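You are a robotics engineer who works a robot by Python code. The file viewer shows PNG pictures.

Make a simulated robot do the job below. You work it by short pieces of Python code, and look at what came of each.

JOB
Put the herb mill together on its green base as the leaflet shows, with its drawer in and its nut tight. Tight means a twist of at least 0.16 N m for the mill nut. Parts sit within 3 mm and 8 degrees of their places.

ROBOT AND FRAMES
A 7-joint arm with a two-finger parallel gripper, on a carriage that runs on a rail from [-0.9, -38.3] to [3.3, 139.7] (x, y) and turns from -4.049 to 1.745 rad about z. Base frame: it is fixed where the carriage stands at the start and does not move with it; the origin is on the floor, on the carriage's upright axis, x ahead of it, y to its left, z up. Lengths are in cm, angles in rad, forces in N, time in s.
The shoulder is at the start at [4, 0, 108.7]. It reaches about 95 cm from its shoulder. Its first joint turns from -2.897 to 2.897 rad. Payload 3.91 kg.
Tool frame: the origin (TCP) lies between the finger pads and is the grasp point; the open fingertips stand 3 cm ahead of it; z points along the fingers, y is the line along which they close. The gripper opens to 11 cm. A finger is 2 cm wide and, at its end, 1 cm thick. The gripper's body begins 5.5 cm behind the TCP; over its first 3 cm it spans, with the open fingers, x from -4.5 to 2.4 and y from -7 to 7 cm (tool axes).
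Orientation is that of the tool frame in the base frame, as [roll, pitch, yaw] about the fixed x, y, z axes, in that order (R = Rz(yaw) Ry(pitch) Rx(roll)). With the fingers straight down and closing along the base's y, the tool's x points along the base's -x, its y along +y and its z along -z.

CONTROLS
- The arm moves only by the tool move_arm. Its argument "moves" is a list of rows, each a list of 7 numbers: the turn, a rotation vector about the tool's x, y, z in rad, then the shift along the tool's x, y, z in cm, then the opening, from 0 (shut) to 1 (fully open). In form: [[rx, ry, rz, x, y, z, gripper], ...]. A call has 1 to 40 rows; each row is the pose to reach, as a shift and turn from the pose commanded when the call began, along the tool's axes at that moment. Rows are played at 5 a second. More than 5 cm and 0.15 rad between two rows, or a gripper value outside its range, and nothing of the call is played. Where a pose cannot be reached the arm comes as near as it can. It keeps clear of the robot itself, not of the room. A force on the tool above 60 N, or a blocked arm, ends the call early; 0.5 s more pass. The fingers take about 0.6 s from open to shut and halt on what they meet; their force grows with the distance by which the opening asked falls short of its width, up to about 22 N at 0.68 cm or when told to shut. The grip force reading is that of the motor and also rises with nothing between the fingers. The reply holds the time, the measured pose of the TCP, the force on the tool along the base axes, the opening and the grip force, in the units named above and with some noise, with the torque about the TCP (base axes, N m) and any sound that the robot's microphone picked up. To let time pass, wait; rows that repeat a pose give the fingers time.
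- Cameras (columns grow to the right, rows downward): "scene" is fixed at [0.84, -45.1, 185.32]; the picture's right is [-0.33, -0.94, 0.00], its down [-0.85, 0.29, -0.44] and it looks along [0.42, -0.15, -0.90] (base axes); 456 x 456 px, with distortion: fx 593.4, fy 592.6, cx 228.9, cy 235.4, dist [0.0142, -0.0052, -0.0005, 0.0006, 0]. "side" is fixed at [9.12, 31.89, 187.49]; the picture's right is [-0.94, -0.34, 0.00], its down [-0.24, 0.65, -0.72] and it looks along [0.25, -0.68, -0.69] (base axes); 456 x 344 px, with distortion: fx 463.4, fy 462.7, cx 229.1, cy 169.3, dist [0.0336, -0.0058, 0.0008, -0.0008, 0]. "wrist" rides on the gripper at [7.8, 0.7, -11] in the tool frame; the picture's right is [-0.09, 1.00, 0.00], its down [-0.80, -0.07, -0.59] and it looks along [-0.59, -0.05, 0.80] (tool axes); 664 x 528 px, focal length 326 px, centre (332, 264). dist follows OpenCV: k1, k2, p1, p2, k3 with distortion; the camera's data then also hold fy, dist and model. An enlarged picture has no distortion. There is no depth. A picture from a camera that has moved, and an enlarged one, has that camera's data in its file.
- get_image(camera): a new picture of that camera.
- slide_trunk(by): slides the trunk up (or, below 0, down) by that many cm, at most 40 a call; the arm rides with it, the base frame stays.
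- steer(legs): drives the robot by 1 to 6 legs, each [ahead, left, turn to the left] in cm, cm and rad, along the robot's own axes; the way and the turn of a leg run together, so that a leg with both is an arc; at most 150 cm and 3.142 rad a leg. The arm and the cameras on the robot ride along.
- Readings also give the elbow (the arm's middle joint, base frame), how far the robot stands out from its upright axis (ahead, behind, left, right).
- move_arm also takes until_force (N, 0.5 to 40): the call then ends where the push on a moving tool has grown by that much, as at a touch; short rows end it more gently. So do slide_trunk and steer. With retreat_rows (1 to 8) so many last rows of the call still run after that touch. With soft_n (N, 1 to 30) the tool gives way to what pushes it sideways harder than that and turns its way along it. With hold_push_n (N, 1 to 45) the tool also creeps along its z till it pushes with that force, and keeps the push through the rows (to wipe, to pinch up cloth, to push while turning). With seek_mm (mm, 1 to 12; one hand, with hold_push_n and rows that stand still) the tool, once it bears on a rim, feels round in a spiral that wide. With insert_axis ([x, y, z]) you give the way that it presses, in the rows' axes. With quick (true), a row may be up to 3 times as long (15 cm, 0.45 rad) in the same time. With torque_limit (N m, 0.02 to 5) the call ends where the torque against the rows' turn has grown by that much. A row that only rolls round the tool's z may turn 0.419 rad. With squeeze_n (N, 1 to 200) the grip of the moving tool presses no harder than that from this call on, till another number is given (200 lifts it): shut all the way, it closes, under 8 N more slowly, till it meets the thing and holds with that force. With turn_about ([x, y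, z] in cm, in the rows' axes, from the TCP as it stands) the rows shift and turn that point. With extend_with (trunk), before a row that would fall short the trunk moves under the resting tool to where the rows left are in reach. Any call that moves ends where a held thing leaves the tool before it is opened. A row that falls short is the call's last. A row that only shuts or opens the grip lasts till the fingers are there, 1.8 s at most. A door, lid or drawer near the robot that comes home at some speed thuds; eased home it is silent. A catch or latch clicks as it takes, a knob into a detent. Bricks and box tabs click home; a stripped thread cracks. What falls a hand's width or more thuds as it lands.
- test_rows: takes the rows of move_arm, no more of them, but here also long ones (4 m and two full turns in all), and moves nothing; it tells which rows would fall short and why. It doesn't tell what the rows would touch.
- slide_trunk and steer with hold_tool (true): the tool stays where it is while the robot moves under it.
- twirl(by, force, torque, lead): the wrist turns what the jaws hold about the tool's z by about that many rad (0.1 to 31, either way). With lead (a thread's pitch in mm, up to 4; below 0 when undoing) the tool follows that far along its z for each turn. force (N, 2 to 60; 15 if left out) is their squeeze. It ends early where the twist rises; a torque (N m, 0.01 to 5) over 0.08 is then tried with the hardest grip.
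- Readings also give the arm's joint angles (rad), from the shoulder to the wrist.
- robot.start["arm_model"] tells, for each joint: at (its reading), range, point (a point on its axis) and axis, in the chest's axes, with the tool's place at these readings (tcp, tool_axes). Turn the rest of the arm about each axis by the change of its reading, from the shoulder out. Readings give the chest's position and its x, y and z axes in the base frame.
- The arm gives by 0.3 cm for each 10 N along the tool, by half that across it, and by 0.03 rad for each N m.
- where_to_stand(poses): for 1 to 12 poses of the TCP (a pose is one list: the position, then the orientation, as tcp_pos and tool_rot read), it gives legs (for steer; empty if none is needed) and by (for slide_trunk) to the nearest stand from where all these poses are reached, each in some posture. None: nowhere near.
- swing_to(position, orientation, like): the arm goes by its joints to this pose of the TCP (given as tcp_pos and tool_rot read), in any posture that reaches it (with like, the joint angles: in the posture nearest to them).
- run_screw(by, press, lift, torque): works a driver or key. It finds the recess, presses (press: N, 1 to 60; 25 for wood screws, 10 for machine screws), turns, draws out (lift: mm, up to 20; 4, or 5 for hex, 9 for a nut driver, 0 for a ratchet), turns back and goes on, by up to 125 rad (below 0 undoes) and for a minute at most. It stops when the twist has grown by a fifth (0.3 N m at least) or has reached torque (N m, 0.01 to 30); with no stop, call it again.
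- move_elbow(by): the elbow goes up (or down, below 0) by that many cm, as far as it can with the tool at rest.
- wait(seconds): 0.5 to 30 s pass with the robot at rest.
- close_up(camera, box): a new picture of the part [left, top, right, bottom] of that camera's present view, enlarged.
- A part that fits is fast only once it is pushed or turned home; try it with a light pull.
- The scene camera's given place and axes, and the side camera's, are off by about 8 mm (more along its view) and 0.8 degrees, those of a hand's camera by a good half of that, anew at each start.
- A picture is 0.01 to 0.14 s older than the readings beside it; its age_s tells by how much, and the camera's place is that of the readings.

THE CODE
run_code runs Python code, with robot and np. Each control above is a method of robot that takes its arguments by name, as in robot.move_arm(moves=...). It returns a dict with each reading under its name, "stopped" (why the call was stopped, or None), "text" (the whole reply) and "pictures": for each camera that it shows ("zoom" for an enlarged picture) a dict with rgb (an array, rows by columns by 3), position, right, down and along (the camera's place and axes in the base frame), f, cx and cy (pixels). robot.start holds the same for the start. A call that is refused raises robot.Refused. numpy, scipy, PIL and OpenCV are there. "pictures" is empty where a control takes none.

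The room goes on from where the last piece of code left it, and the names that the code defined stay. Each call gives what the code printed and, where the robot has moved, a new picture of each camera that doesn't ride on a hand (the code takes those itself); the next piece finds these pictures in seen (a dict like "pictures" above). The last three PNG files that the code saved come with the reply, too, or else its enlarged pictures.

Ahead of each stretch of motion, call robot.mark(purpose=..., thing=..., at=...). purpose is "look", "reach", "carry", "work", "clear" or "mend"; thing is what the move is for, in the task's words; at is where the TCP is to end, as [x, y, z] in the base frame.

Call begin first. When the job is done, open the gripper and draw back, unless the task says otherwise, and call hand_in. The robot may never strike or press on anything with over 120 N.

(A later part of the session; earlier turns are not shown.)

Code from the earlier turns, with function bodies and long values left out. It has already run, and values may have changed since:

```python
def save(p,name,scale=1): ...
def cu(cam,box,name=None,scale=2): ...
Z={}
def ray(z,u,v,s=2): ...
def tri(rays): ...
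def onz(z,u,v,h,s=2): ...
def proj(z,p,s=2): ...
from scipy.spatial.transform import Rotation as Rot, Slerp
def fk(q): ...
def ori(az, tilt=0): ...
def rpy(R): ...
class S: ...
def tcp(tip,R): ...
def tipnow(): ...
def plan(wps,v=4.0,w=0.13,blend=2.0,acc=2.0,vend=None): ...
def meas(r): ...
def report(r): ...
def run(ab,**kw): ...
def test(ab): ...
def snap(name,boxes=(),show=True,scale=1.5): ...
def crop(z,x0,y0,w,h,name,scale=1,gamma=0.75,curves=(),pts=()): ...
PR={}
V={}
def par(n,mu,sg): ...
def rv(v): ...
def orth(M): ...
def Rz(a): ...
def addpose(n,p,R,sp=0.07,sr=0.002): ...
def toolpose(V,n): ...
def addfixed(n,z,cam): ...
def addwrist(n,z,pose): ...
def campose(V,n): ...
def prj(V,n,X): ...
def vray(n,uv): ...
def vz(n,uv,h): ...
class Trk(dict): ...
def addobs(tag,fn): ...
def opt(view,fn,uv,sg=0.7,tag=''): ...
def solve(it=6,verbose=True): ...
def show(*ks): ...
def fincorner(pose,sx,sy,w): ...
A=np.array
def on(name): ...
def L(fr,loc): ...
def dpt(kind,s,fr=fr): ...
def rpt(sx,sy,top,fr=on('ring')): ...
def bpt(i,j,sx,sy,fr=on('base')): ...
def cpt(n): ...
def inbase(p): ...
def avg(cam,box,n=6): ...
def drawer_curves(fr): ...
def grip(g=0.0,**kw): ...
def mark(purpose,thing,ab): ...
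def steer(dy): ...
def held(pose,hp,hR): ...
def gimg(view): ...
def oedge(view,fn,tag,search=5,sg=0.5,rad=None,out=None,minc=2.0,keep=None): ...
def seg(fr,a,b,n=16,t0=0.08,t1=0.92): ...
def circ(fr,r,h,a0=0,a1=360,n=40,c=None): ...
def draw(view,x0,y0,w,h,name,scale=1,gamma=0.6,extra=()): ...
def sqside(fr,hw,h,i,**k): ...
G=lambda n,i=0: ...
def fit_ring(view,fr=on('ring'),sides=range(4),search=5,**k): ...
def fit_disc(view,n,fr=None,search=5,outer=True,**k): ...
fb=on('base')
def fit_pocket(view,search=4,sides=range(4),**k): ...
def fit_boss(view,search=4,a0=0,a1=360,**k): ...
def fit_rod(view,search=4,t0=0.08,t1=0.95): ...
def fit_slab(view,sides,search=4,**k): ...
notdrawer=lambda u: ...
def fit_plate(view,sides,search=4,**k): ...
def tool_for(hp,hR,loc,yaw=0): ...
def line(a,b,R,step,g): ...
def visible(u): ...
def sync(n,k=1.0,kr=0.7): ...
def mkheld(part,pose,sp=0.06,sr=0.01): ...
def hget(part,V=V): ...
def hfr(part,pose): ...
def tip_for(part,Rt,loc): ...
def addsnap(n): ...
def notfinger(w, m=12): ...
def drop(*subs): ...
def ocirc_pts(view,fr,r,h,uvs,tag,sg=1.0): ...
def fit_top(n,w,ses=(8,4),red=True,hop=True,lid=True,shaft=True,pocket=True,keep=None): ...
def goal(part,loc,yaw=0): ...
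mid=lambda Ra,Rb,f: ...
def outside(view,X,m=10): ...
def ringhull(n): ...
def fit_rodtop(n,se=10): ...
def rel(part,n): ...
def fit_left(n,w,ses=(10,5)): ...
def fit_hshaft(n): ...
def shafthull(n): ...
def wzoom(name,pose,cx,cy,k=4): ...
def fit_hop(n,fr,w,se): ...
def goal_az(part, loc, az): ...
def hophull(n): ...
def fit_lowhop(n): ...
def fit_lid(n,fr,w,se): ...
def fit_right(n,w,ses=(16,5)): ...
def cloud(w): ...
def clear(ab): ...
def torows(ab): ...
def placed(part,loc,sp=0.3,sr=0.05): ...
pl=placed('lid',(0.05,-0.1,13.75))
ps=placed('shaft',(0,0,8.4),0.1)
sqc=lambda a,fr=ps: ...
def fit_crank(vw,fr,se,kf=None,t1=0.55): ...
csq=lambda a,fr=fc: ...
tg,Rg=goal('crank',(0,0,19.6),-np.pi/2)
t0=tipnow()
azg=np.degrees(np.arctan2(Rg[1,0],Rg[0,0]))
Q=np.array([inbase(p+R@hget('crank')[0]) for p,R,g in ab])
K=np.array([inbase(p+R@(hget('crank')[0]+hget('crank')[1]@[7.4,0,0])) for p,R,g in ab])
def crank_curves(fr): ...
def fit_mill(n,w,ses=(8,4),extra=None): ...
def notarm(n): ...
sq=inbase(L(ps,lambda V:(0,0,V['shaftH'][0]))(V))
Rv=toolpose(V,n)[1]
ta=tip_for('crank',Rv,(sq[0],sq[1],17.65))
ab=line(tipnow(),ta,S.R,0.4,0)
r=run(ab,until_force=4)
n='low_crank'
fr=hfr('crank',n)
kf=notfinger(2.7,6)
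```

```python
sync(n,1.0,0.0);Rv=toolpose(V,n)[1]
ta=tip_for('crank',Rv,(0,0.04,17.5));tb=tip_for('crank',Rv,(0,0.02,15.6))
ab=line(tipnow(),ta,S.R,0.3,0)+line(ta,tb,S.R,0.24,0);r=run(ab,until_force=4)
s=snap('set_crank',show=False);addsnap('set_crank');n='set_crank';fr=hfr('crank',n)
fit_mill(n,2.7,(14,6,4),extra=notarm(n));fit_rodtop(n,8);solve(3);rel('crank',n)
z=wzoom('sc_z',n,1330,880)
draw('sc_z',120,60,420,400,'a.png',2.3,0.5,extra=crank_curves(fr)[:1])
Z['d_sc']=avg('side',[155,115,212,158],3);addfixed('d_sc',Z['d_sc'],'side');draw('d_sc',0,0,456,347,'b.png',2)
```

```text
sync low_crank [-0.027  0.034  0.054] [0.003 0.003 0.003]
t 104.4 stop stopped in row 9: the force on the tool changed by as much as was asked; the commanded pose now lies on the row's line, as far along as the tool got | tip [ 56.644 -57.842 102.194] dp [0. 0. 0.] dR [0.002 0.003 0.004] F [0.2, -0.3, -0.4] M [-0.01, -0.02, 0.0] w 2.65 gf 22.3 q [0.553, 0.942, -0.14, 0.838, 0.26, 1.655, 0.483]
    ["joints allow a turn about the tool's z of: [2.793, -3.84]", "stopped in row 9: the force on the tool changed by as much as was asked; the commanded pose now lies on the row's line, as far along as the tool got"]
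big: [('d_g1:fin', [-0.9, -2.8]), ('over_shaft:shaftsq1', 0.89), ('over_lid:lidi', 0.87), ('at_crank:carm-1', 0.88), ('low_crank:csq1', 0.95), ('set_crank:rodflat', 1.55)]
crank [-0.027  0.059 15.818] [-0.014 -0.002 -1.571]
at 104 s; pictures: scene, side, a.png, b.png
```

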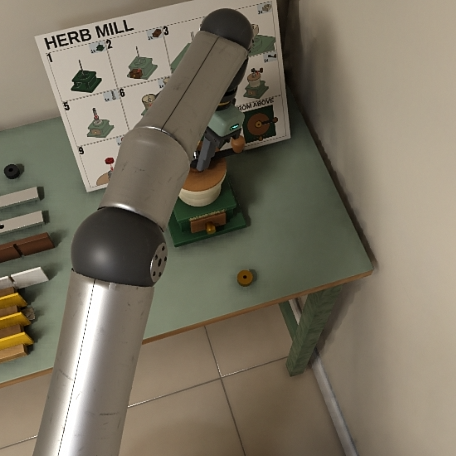

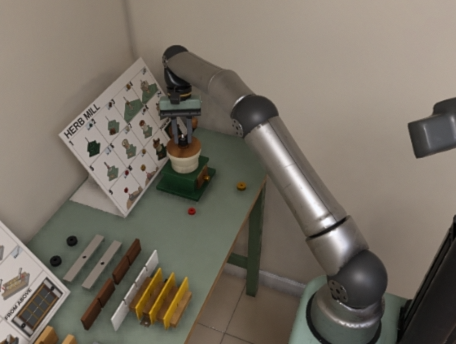

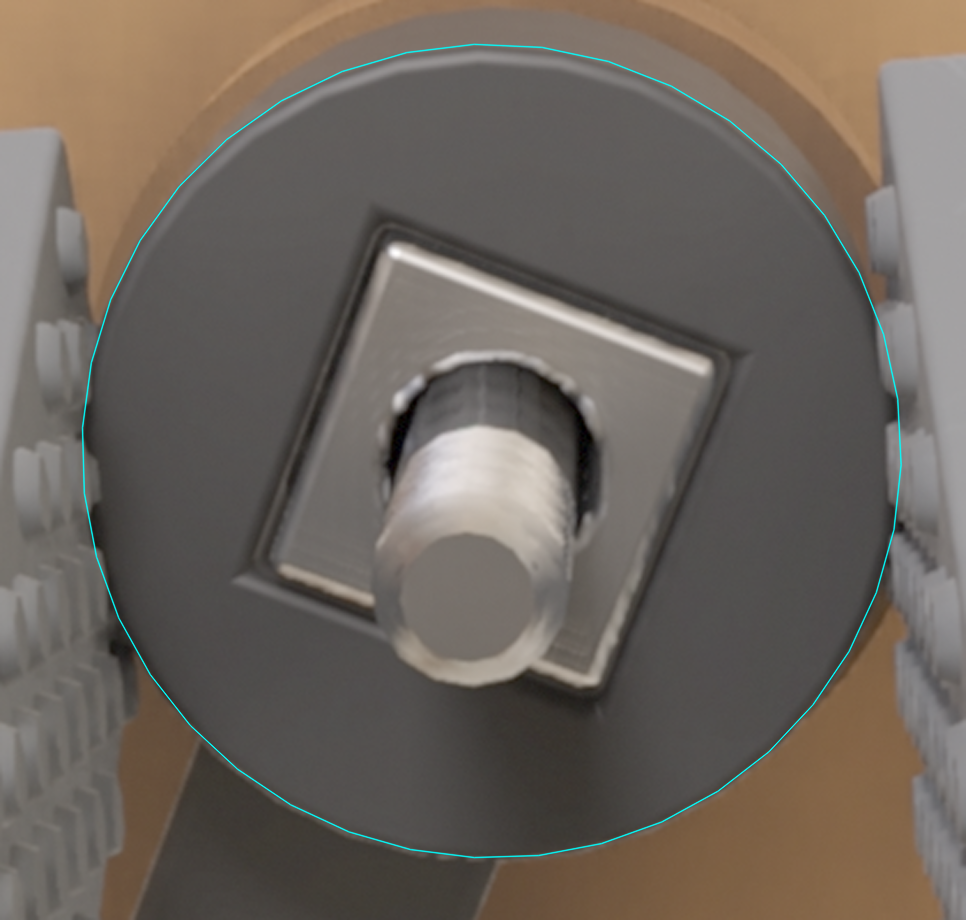

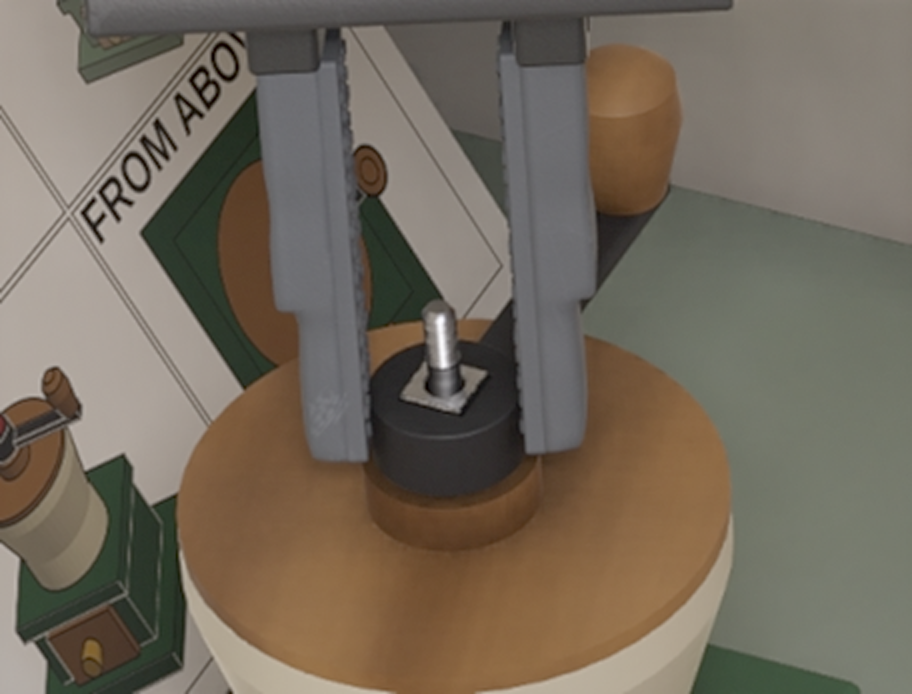

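```python
drop('set_crank:rodflat')
t0=tipnow();azw=116;Rw=ori(azw,0);uw=Rz(np.radians(azw))[:,0]
gw=on('red')(V)[0]+[0,0,0.32]
mark('clear','crank',tcp(t0+uw*3+[0,0,3],S.R))
r=run([(S.p+[0,0,0.05],S.R,3.8/11),(S.p+[0,0,0.3],S.R,3.8/11)])
ab=plan([(t0+uw*0.8+[0,0,2.2],S.R,3.8/11),([52.5,-49.5,104.5],ori(azw,4),3.8/11),([49.4,-45.7,100],Rw,3.7/11),(gw+[-0.2,0.3,4.5],Rw,3.6/11),(gw+[0,0,1.8],Rw,3.6/11)],v=2.8,blend=2)
clear(ab);test(ab)
```

```text
t 105.2 stop None | tip [ 56.751 -57.974 102.602] dp [ 0.1  -0.13  0.11] dR [0.    0.001 0.003] F [-0.3, -0.6, 0.1] M [0.04, 0.0, -0.02] w 3.75 gf 0.0 q [0.555, 0.941, -0.14, 0.831, 0.26, 1.663, 0.483]
    ["joints allow a turn about the tool's z of: [2.618, -3.84]"]
[ 56.5 -57.6 103.1] az 114 w 3.8 wall 15.2 mill 0.9
[ 55.9 -56.4 104. ] az 114 w 3.8 wall 17.0 mill 1.2
[ 54.9 -54.3 104.4] az 115 w 3.8 wall 20.6 mill 2.9
[ 53.8 -52.  104.5] az 115 w 3.8 wall 24.7 mill 3.8
[ 52.6 -49.9 104.1] az 116 w 3.8 wall 28.5 mill 4.8
[ 51.4 -48.1 102.9] az 116 w 3.8 wall 31.3 mill 5.9
[ 50.2 -46.7 101. ] az 116 w 3.7 wall 33.4 mill 7.2
[ 49.6 -46.   98.7] az 116 w 3.7 wall 34.3 mill 8.1
[ 49.7 -46.2  96.1] az 116 w 3.7 wall 34.1 mill 6.7
[ 49.9 -46.5  93.3] az 116 w 3.6 wall 33.8 mill 4.2
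[ 50.1 -46.8  90.6] az 116 w 3.6 wall 33.5 mill 2.2
[ 50.2 -47.   88.5] az 116 w 3.6 wall 33.3 mill 1.9
[ 50.3 -47.1  87.9] az 116 w 3.6 wall 33.2 mill 1.8
13 every row is in reach
at 105 s; pictures: scene, side
```

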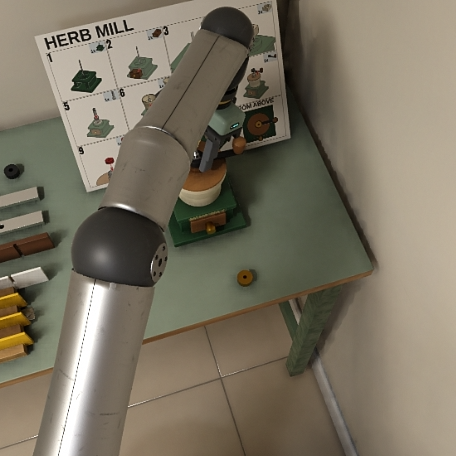

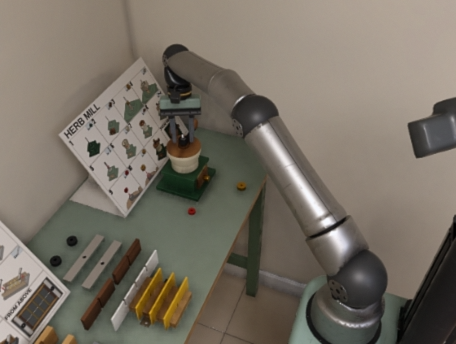

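```python
mark('reach','red washer',tcp(gw,Rw));r=run(ab)
s=snap('pre_red');addsnap('pre_red');n='pre_red';fw=on('red')
def fit_cyl(n,part,fr,w,se,outer=True):
    kf=notfinger(w,6);p,R=fr(V);d=R.T@(campose(V,n)[0]-p);a=np.degrees(np.arctan2(d[1],d[0]))
    oedge(n,circ(fr,G(part+'R',1),G(part+'H')),part+'i',min(se,10),keep=kf)
    if outer:
        oedge(n,circ(fr,G(part+'R'),G(part+'H'),a+80,a+280),part+'o',se,keep=kf);oedge(n,circ(fr,G(part+'R'),lambda V:0,a-70,a+70),part+'b',se,keep=kf,sg=1)
        if se<8: oedge(n,circ(fr,G(part+'R'),G(part+'H'),a-60,a+60),part+'f',se,keep=kf,sg=1)
for se in(18,5): fit_cyl(n,'red',fw,3.6,se);solve(3,False)
show('pose_'+n,'red','redH','redR')
draw(n,1000,550,640,540,'a.png',1.5)
Z['d_c2']=avg('side',[150,115,220,168],4);addfixed('d_c2',Z['d_c2'],'side');pc=placed('crank',(0,0.04,15.85));V['p_crank'][5]=PR['p_crank'][0][5]=-np.pi/2
draw('d_c2',0,0,456,347,'b.png',2,extra=crank_curves(pc))
```

```text
t 108.2 stop None | tip [ 50.372 -47.319  87.93 ] dp [ 0.095 -0.236  0.042] dR [ 0.    -0.001  0.001] F [0.0, -0.7, 0.3] M [0.02, 0.0, 0.01] w 3.75 gf 0.0 q [0.316, 0.658, -0.164, 1.798, 0.155, 0.702, 0.548]
    ["joints allow a turn about the tool's z of: [3.142, -4.538]"]
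pose_pre_red [-0.03   0.093  0.033  0.     0.    -0.   ] +- [0.025 0.027 0.041 0.002 0.002 0.002]
red [ 50.278 -47.088   0.146] +- [0.02  0.018 0.015]
redH [0.772] +- [0.016]
redR [1.104 0.346] +- [0.002 0.001]
at 108 s; pictures: scene, side, w_pre_red.png, a.png, b.png
```

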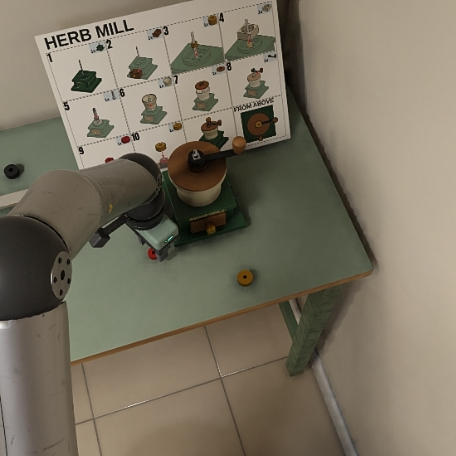

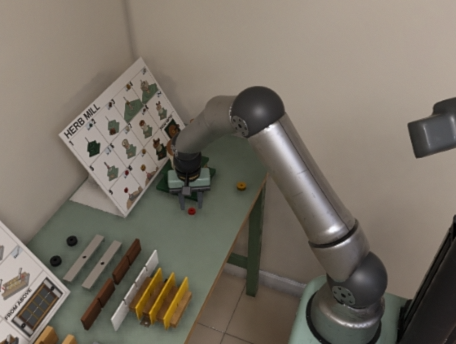

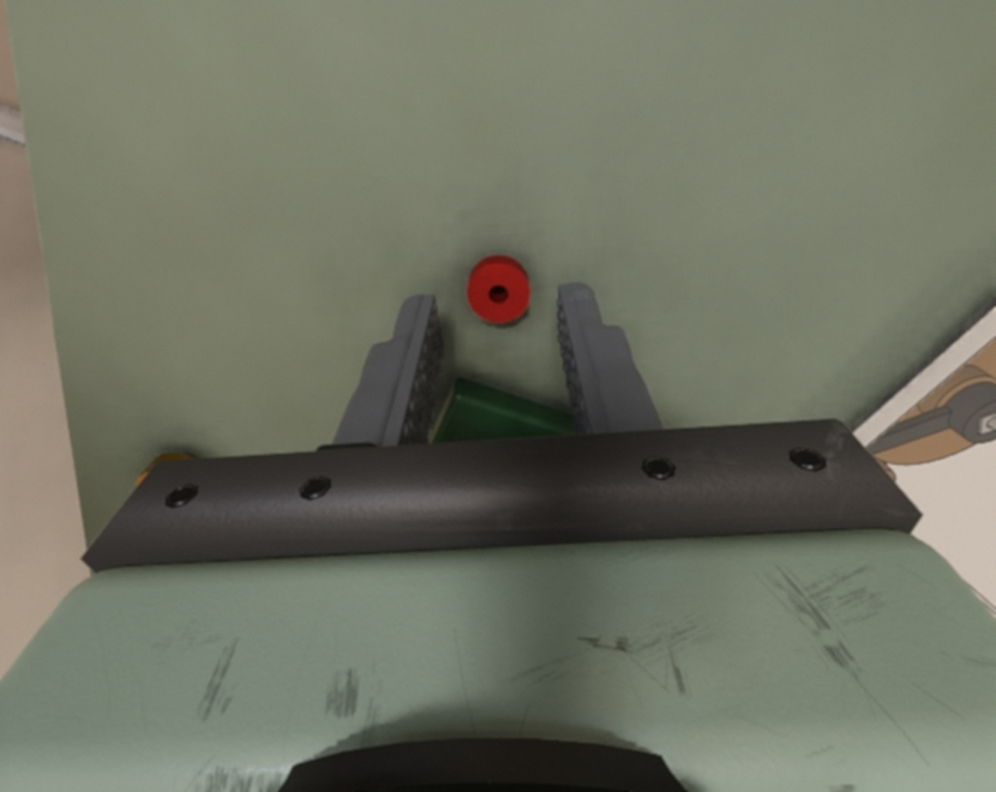

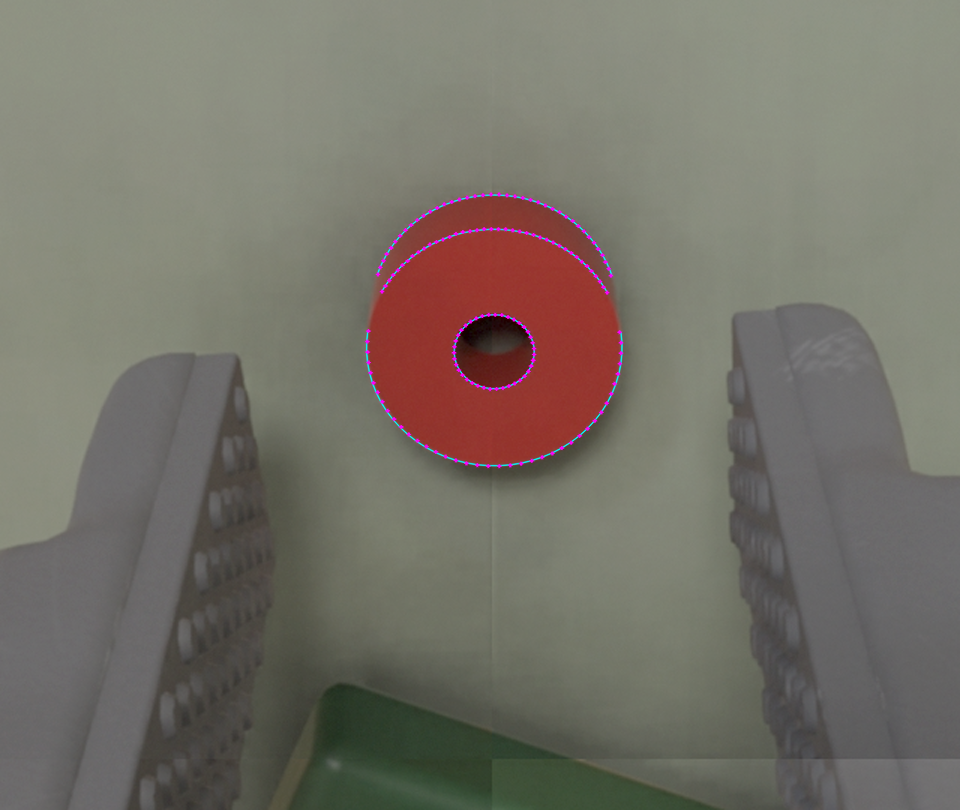

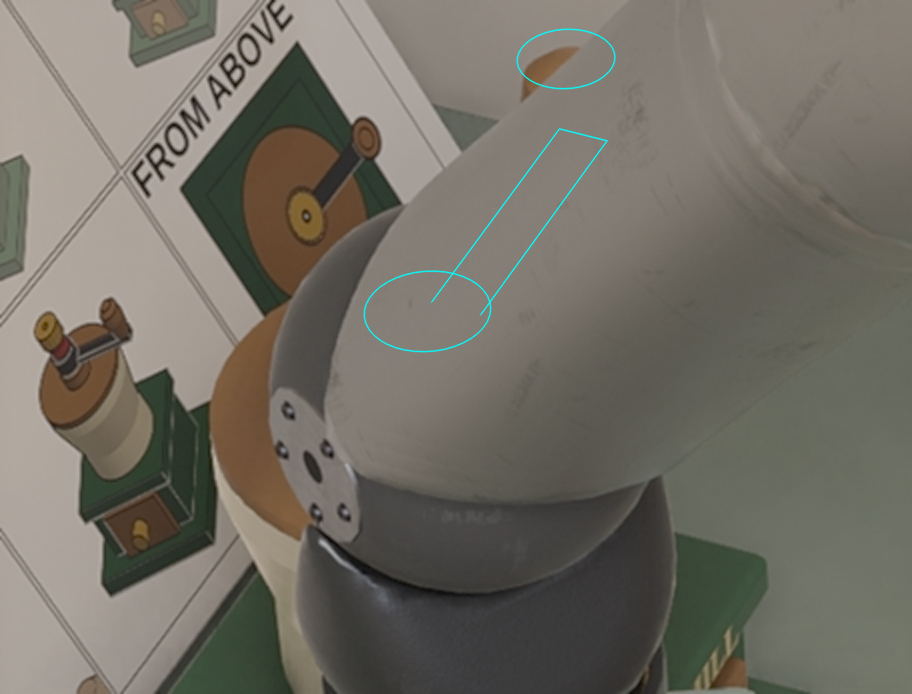

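```python
sync(n,1.0,0.5)
gw=fw(V)[0]+[0,0,0.30]
ab=plan([(gw,Rw,3.2/11)],v=0.7,blend=1.5);r=run(ab,until_force=5)
s=snap('at_red',show=False);addsnap('at_red');n='at_red'
for se in(18,5): fit_cyl(n,'red',fw,3.2,se);solve(3,False)
p,R=toolpose(V,n);e=Rz(np.radians(azw)).T@(p+3*R[:,2]-fw(V)[0]);print('tip in washer frame',e,Rot.from_matrix(R@Rw.T).as_rotvec())
if abs(e[1])<0.25 and e[2]<0.42 and not r['stopped']:
    r=grip();mkheld('red','at_red')
    s=snap('hold_red',show=False);addsnap('hold_red');n='hold_red'
    for se in(12,4): fit_cyl(n,'red',hfr('red',n),2.15,se);solve(3,False)
    show('h_red')
draw(n,1000,650,640,540,'a.png',1.5)
Z['s_c2']=avg('scene',[160,118,256,214],4);addfixed('s_c2',Z['s_c2'],'scene');draw('s_c2',0,0,456,456,'b.png',2,extra=crank_curves(pc))
```

```text
sync pre_red [ 0.061 -0.162  0.039] [0.001 0.001 0.002]
t 109.6 stop None | tip [ 50.253 -46.962  86.07 ] dp [-0.028  0.128  0.002] dR [-0.001 -0.001  0.001] F [0.3, 0.1, 0.2] M [-0.01, 0.0, 0.0] w 3.17 gf 0.0 q [0.318, 0.689, -0.157, 1.81, 0.164, 0.656, 0.545]
    ["joints allow a turn about the tool's z of: [3.142, -4.538]"]
tip in washer frame [ 0.122 -0.044  0.221] [-0.001 -0.001  0.002]
t 110.5 stop None | tip [ 50.253 -46.952  86.07 ] dp [-0.028  0.138  0.002] dR [-0.001 -0.001  0.001] F [0.8, -0.3, 0.6] M [-0.02, -0.01, 0.0] w 1.96 gf 22.3 q [0.318, 0.689, -0.157, 1.81, 0.164, 0.656, 0.545]
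    ['mean force: [-0.12, 0.12, -0.1]', "joints allow a turn about the tool's z of: [3.142, -4.538]"]
h_red [ 0.058 -0.024  0.021 -0.001 -0.004 -0.   ] +- [0.01  0.02  0.025 0.006 0.007 0.03 ]
at 111 s; pictures: scene, side, a.png, b.png
```

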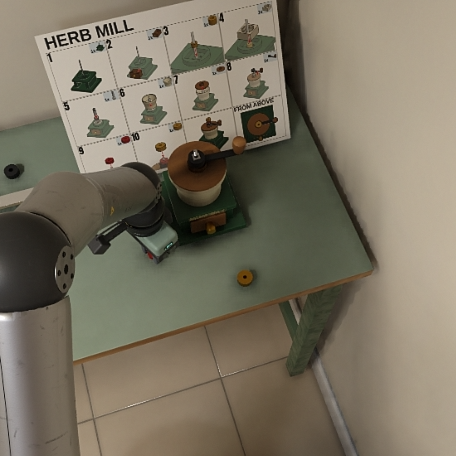

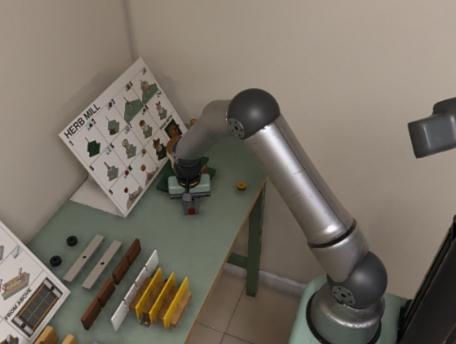

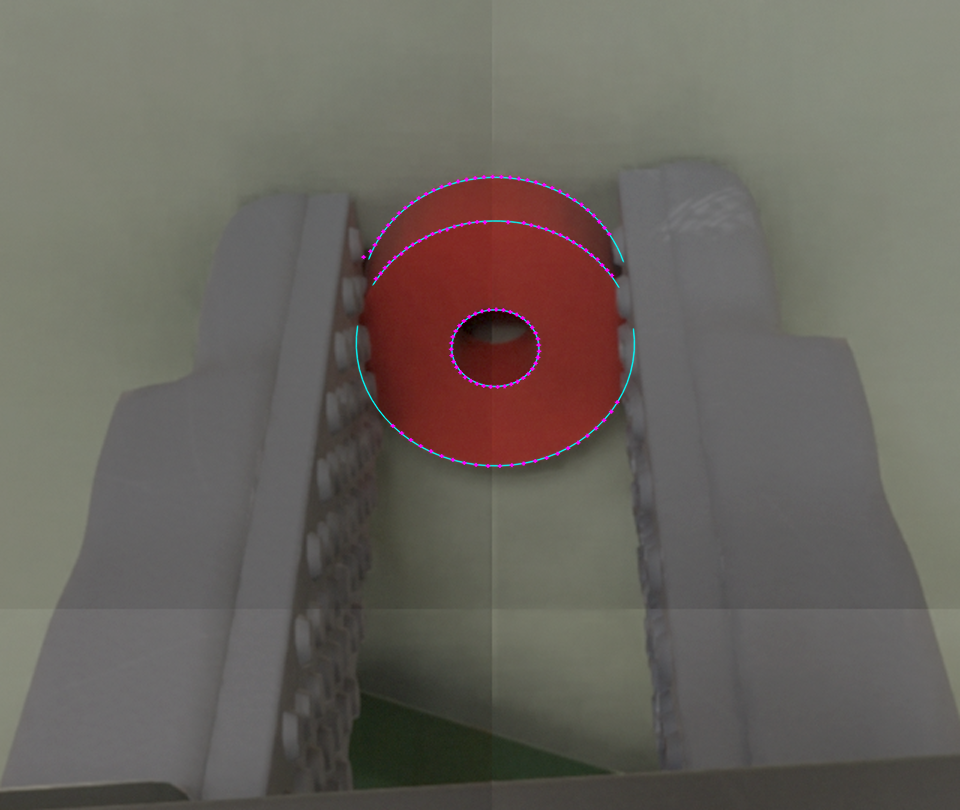

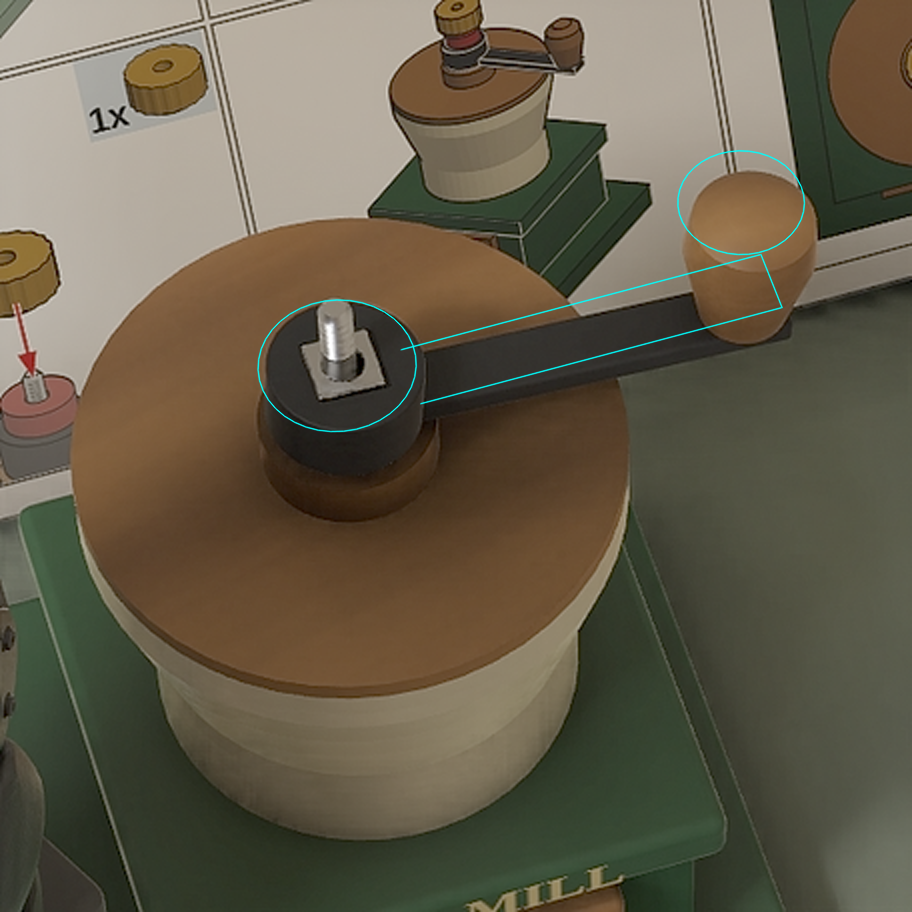

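```python
sync('at_red',0.5,0.5)
tg,Rg=goal_az('red',(0,0,19.55),azw);t0=tipnow()
ab=plan([(t0+[-0.4,0.7,8],S.R,0),([50.8,-48,tg[2]-1],Rg,0),([54,-53.5,tg[2]+1.8],Rg,0),(tg+[0,0,1.9],Rg,0),(tg,Rg,0)],v=2.8,blend=2)
clear(ab);test(ab)
mark('carry','red washer',tcp(tg-[0,0,2.3],Rg));r=run(ab)
s=snap('over_red',show=False);addsnap('over_red');n='over_red';fr=hfr('red',n)
for se in(8,4): fit_cyl(n,'red',fr,2.1,se);solve(3,False)
nocrank=lambda n:outside(n,np.vstack(crank_curves(pc)),25)
fit_mill(n,2.0,(14,6,4),extra=nocrank(n));rel('red',n);show('pose_'+n,'h_red')
cyl=lambda part,fr:[circ(fr,G(part+'R'),G(part+'H'))(V),circ(fr,G(part+'R',1),G(part+'H'))(V),circ(fr,G(part+'R'),lambda V:0)(V)]
draw(n,900,300,850,800,'a.png',1.1,0.5,extra=[circ(fb,G('rodF'),G('baseD',7))(V)])
Z['d_or']=avg('side',[155,112,212,155],3);addfixed('d_or',Z['d_or'],'side');draw('d_or',0,0,456,347,'b.png',2,extra=cyl('red',fr))
Z['s_or']=avg('scene',[160,112,236,188],3);addfixed('s_or',Z['s_or'],'scene');draw('s_or',0,0,456,456,'c.png',2,extra=cyl('red',fr))
```

```text
sync at_red [-0.01   0.13  -0.067] [-0.001 -0.001  0.002]
[ 50.2 -47.   86.7] az 116 w 0.0 wall 33.3 mill 2.0
[ 50.1 -46.8  88.7] az 116 w 0.0 wall 33.5 mill 2.2
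[ 50.  -46.5  91.5] az 116 w 0.0 wall 33.7 mill 2.9
[ 50.  -46.5  94.2] az 116 w 0.0 wall 33.8 mill 4.9
[ 50.1 -46.8  96.9] az 116 w 0.0 wall 33.5 mill 6.8
[ 50.4 -47.2  99.6] az 116 w 0.0 wall 33.1 mill 6.6
[ 50.6 -47.7 102.3] az 116 w 0.0 wall 32.6 mill 6.3
[ 51.2 -48.7 104.5] az 116 w 0.0 wall 31.6 mill 6.2
[ 52.3 -50.6 105.8] az 116 w 0.0 wall 29.7 mill 5.8
[ 53.6 -52.8 106.8] az 116 w 0.0 wall 27.6 mill 4.7
[ 55.  -55.1 107.3] az 116 w 0.0 wall 25.4 mill 2.9
[ 56.2 -57.1 107. ] az 116 w 0.0 wall 23.3 mill 1.9
[ 56.8 -58.  106.1] az 116 w 0.0 wall 22.5 mill 1.0
[ 56.8 -58.  105.5] az 116 w 0.0 wall 22.4 mill 0.5
14 every row is in reach
t 113.7 stop None | tip [ 56.873 -58.122 105.57 ] dp [ 0.063 -0.09   0.056] dR [-0.    -0.004  0.001] F [0.1, -0.7, -0.2] M [-0.01, 0.03, 0.02] w 1.96 gf 22.3 q [0.431, 0.702, -0.218, 1.166, 0.147, 1.288, 0.475]
    ["joints allow a turn about the tool's z of: [2.793, -3.84]"]
red [ 0.064 -0.018 19.529] [0.005 0.003 0.169]
pose_over_red [ 0.029  0.07  -0.038  0.003  0.002 -0.   ] +- [0.027 0.027 0.035 0.001 0.001 0.002]
h_red [ 0.05  -0.015  0.027  0.001  0.001 -0.   ] +- [0.009 0.019 0.024 0.005 0.006 0.03 ]
at 114 s; pictures: scene, side, a.png, b.png, c.png
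```

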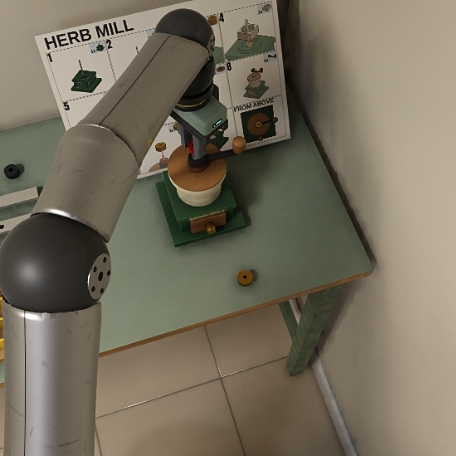

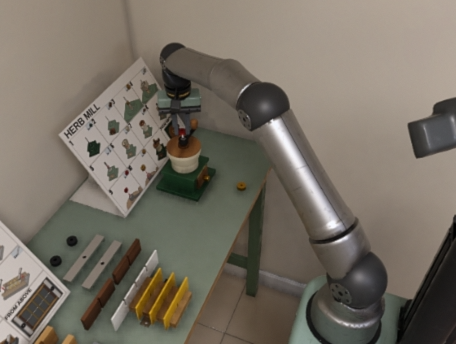

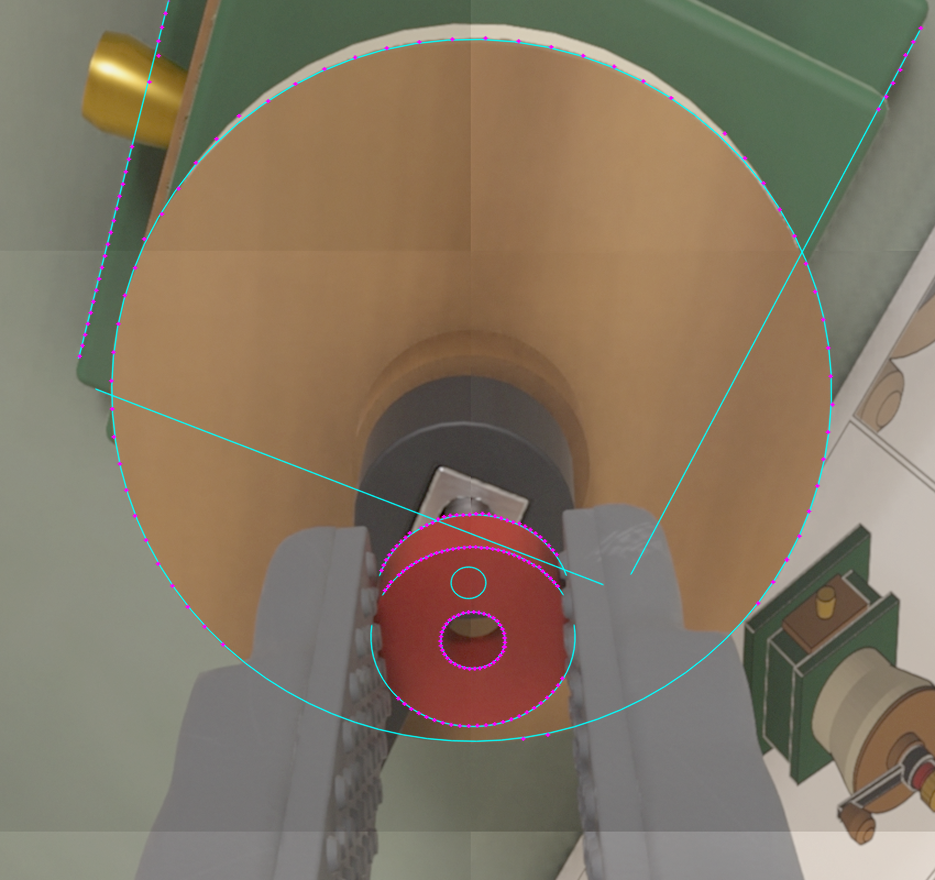

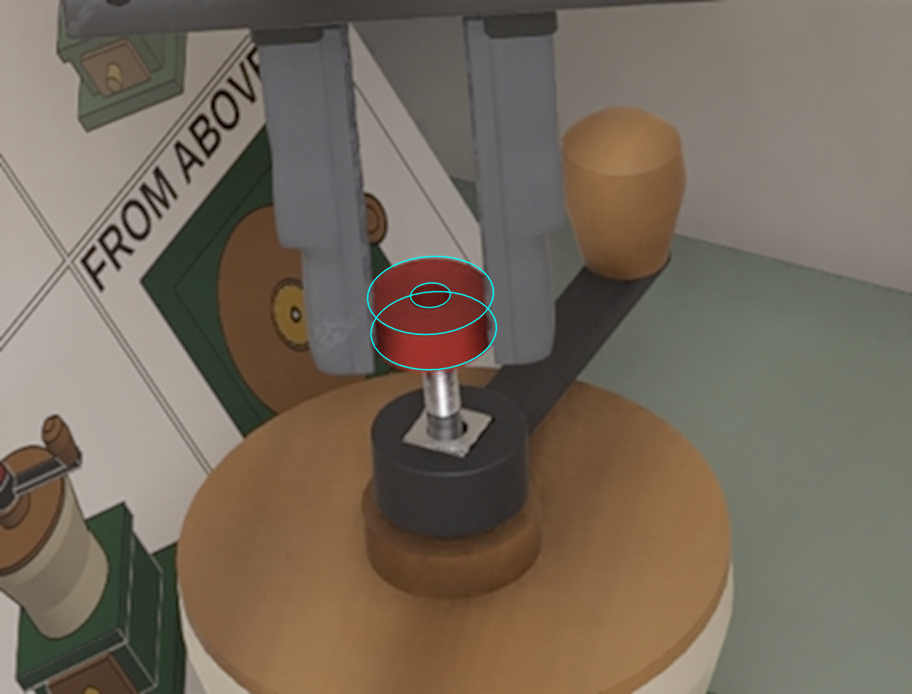

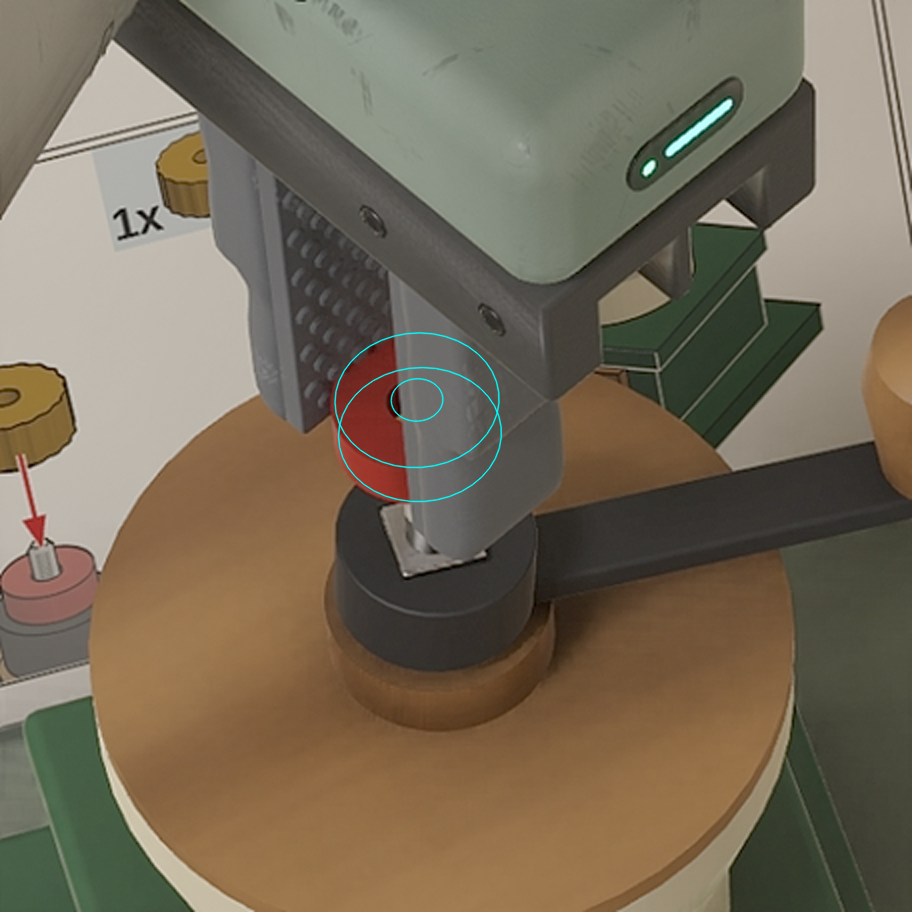

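```python
oedge('s_or',circ(fr,G('redR'),G('redH'),50,85,12),'ro',3);oedge('s_or',circ(fr,G('redR'),lambda V:0,90,150,15),'rb',3);oedge('s_or',circ(fr,G('redR',1),G('redH'),50,110,10),'ri',3)
oedge('d_or',circ(fr,G('redR'),G('redH'),-110,-10,15),'ro',3);oedge('d_or',circ(fr,G('redR'),lambda V:0,70,170,15),'rb',3)
solve(3);rel('red',n)
sync(n,1.0,0.0);Rv=toolpose(V,n)[1]
ta=tip_for('red',Rv,(0,0,19.3));tb=tip_for('red',Rv,(0,0,17.1))
ab=line(tipnow(),ta,S.R,0.3,0)+line(ta,tb,S.R,0.24,0);r=run(ab,until_force=3.5)
s=snap('set_red',show=False);addsnap('set_red');n='set_red';fr=hfr('red',n)
fit_mill(n,2.0,(14,6,4),extra=nocrank(n));rel('red',n)
draw(n,1000,550,640,540,'a.png',1.5,0.5,extra=[circ(fb,G('rodF'),G('baseD',7))(V)]+cyl('red',fr)[:1])
Z['d_sr']=avg('side',[155,112,212,155],3);addfixed('d_sr',Z['d_sr'],'side');draw('d_sr',0,0,456,347,'b.png',2)
```

```text
big: [('over_shaft:shaftsq1', 0.89), ('over_lid:lidi', 0.85), ('at_crank:carm-1', 0.87), ('low_crank:csq1', 0.95)]
red [ 0.056  0.038 19.531] [0.004 0.003 0.169]
sync over_red [ 0.07   0.013 -0.036] [ 0.001 -0.002  0.001]
t 116.7 stop stopped in row 11: the force on the tool changed by as much as was asked; the commanded pose now lies on the row's line, as far along as the tool got | tip [ 56.723 -58.142 103.29 ] dp [0. 0. 0.] dR [-0.    -0.004  0.001] F [0.5, 0.1, 1.3] M [0.0, -0.02, -0.02] w 1.96 gf 22.1 q [0.429, 0.716, -0.216, 1.204, 0.15, 1.237, 0.469]
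    ["joints allow a turn about the tool's z of: [2.793, -3.84]", "stopped in row 11: the force on the tool changed by as much as was asked; the commanded pose now lies on the row's line, as far along as the tool got"]
red [-0.028 -0.031 17.339] [0.007 0.003 0.169]
at 117 s; pictures: scene, side, a.png, b.png
```

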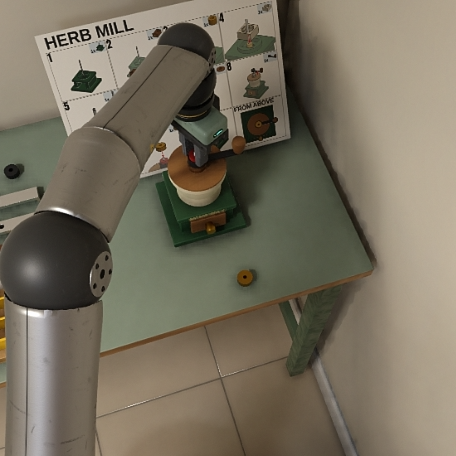

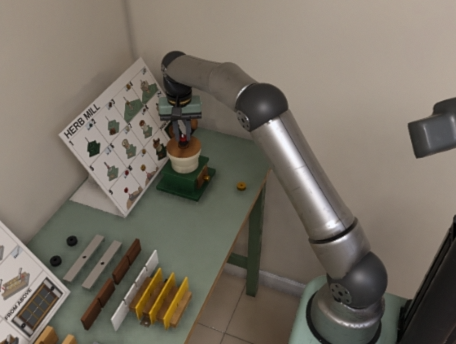

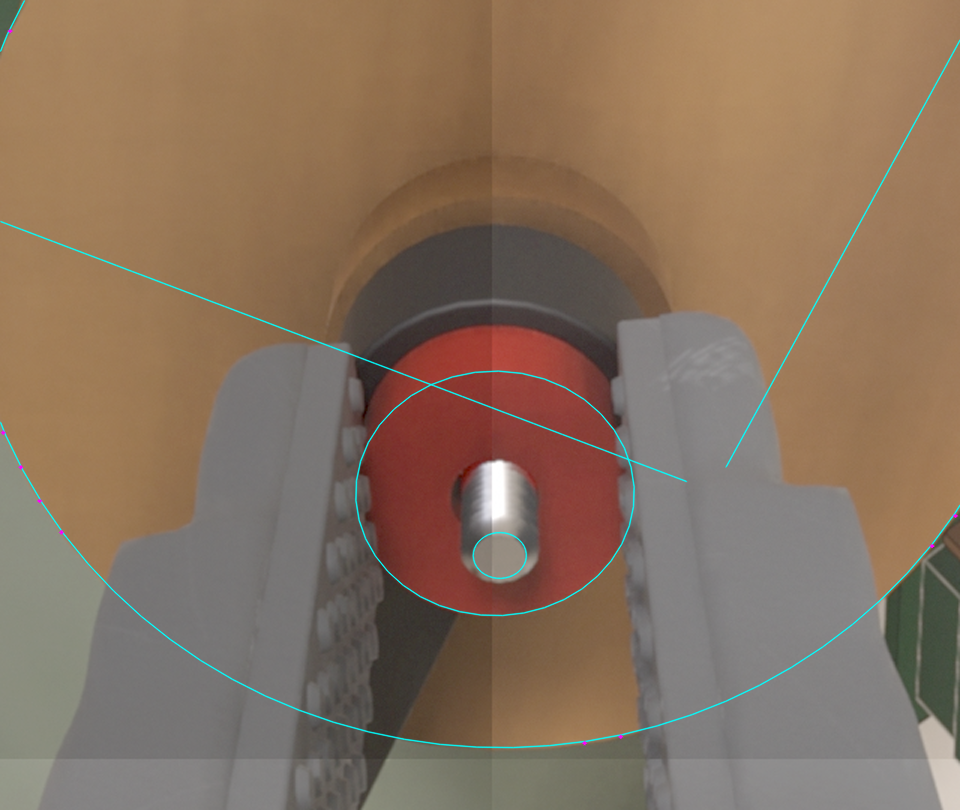

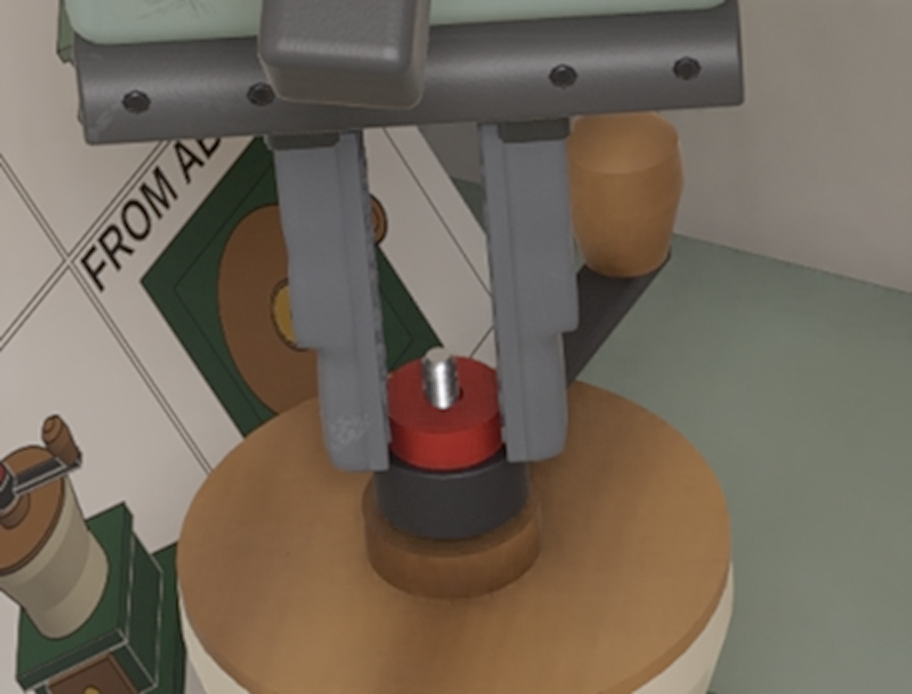

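```python
z=wzoom('thr',n,1330,880);draw('thr',260,200,160,180,'c.png',5,0.8)
t0=tipnow();azn=206;Rn=ori(azn,0);fn_=on('nut')
gn=fn_(V)[0]+[0,0,0.42]
mark('clear','red washer',tcp(t0+[-2,0,3],S.R))
r=run([(S.p+[0,0,0.0],S.R,3.3/11),(S.p+[0,0,0.2],S.R,3.3/11)])
ab=plan([(t0+[-0.2,0,3.0],ori(azw+6,0),3.4/11),([47,-59.8,105.5],ori(160,0),4.2/11),(gn+[0.3,0,5.5],ori(azn-3,0),4.2/11),(gn+[0,0,2.2],Rn,4.2/11)],v=2.8,blend=2)
clear(ab);test(ab)
mark('reach','mill nut',tcp(gn,Rn));r=run(ab)
s=snap('pre_nut',show=False);addsnap('pre_nut');n='pre_nut'
for se in(18,5): fit_cyl(n,'nut',fn_,4.2,se,outer=False);solve(3,False)
show('pose_'+n,'nut','nutH','nutR')
draw(n,1000,550,640,540,'a.png',1.5,extra=cyl('nut',fn_))
Z['d_r2']=avg('side',[155,112,212,155],3);addfixed('d_r2',Z['d_r2'],'side');draw('d_r2',0,0,456,347,'b.png',2)
```

```text
t 117.8 stop None | tip [ 56.663 -58.172 103.5  ] dp [-0.06 -0.03  0.01] dR [-0.    -0.004  0.001] F [0.0, 0.1, 0.4] M [0.0, -0.01, 0.0] w 3.37 gf 0.1 q [0.429, 0.714, -0.216, 1.203, 0.15, 1.241, 0.469]
    ["joints allow a turn about the tool's z of: [2.793, -3.84]"]
[ 56.7 -58.1 104.2] az 117 w 3.3 wall 22.3 mill 0.8
[ 56.1 -58.2 105.6] az 122 w 3.4 wall 22.4 mill 0.6
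[ 54.6 -58.5 106.1] az 130 w 3.6 wall 21.6 mill 1.1
[ 52.8 -58.8 106. ] az 137 w 3.7 wall 20.8 mill 1.2
[ 50.9 -59.1 105.8] az 145 w 3.9 wall 20.1 mill 2.8
[ 49.  -59.5 105.7] az 152 w 4.0 wall 19.6 mill 4.8
[ 47.3 -59.8 105. ] az 159 w 4.2 wall 19.2 mill 5.0
[ 45.9 -60.  103.2] az 167 w 4.2 wall 19.0 mill 5.0
[ 44.7 -60.2 100.8] az 174 w 4.2 wall 18.9 mill 5.8
[ 43.5 -60.5  98.5] az -178 w 4.2 wall 18.7 mill 7.3
[ 42.3 -60.7  96. ] az -170 w 4.2 wall 18.2 mill 7.2
[ 41.2 -60.9  93.6] az -163 w 4.2 wall 17.9 mill 6.0
[ 40.3 -61.1  91.1] az -157 w 4.2 wall 17.7 mill 5.5
[ 40.  -61.1  89. ] az -155 w 4.2 wall 17.7 mill 5.7
[ 39.9 -61.1  88.4] az -154 w 4.2 wall 17.7 mill 5.8
15 every row is in reach
t 121.0 stop None | tip [ 39.727 -61.15   88.4  ] dp [-0.189 -0.032  0.017] dR [0.    0.001 0.005] F [-0.1, -0.6, -0.5] M [0.03, 0.03, 0.01] w 4.07 gf 0.0 q [0.834, 0.634, 0.072, 1.822, -0.068, 0.689, -1.182]
    ["joints allow a turn about the tool's z of: [5.061, -2.618]"]
pose_pre_nut [ 0.092 -0.017  0.013 -0.    -0.     0.   ] +- [0.039 0.028 0.069 0.002 0.002 0.002]
nut [ 39.911 -61.117   0.037] +- [0.021 0.02  0.298]
nutH [1.573] +- [0.027]
nutR [1.4   0.327] +- [0.1   0.004]
at 121 s; pictures: scene, side, c.png, a.png, b.png
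```

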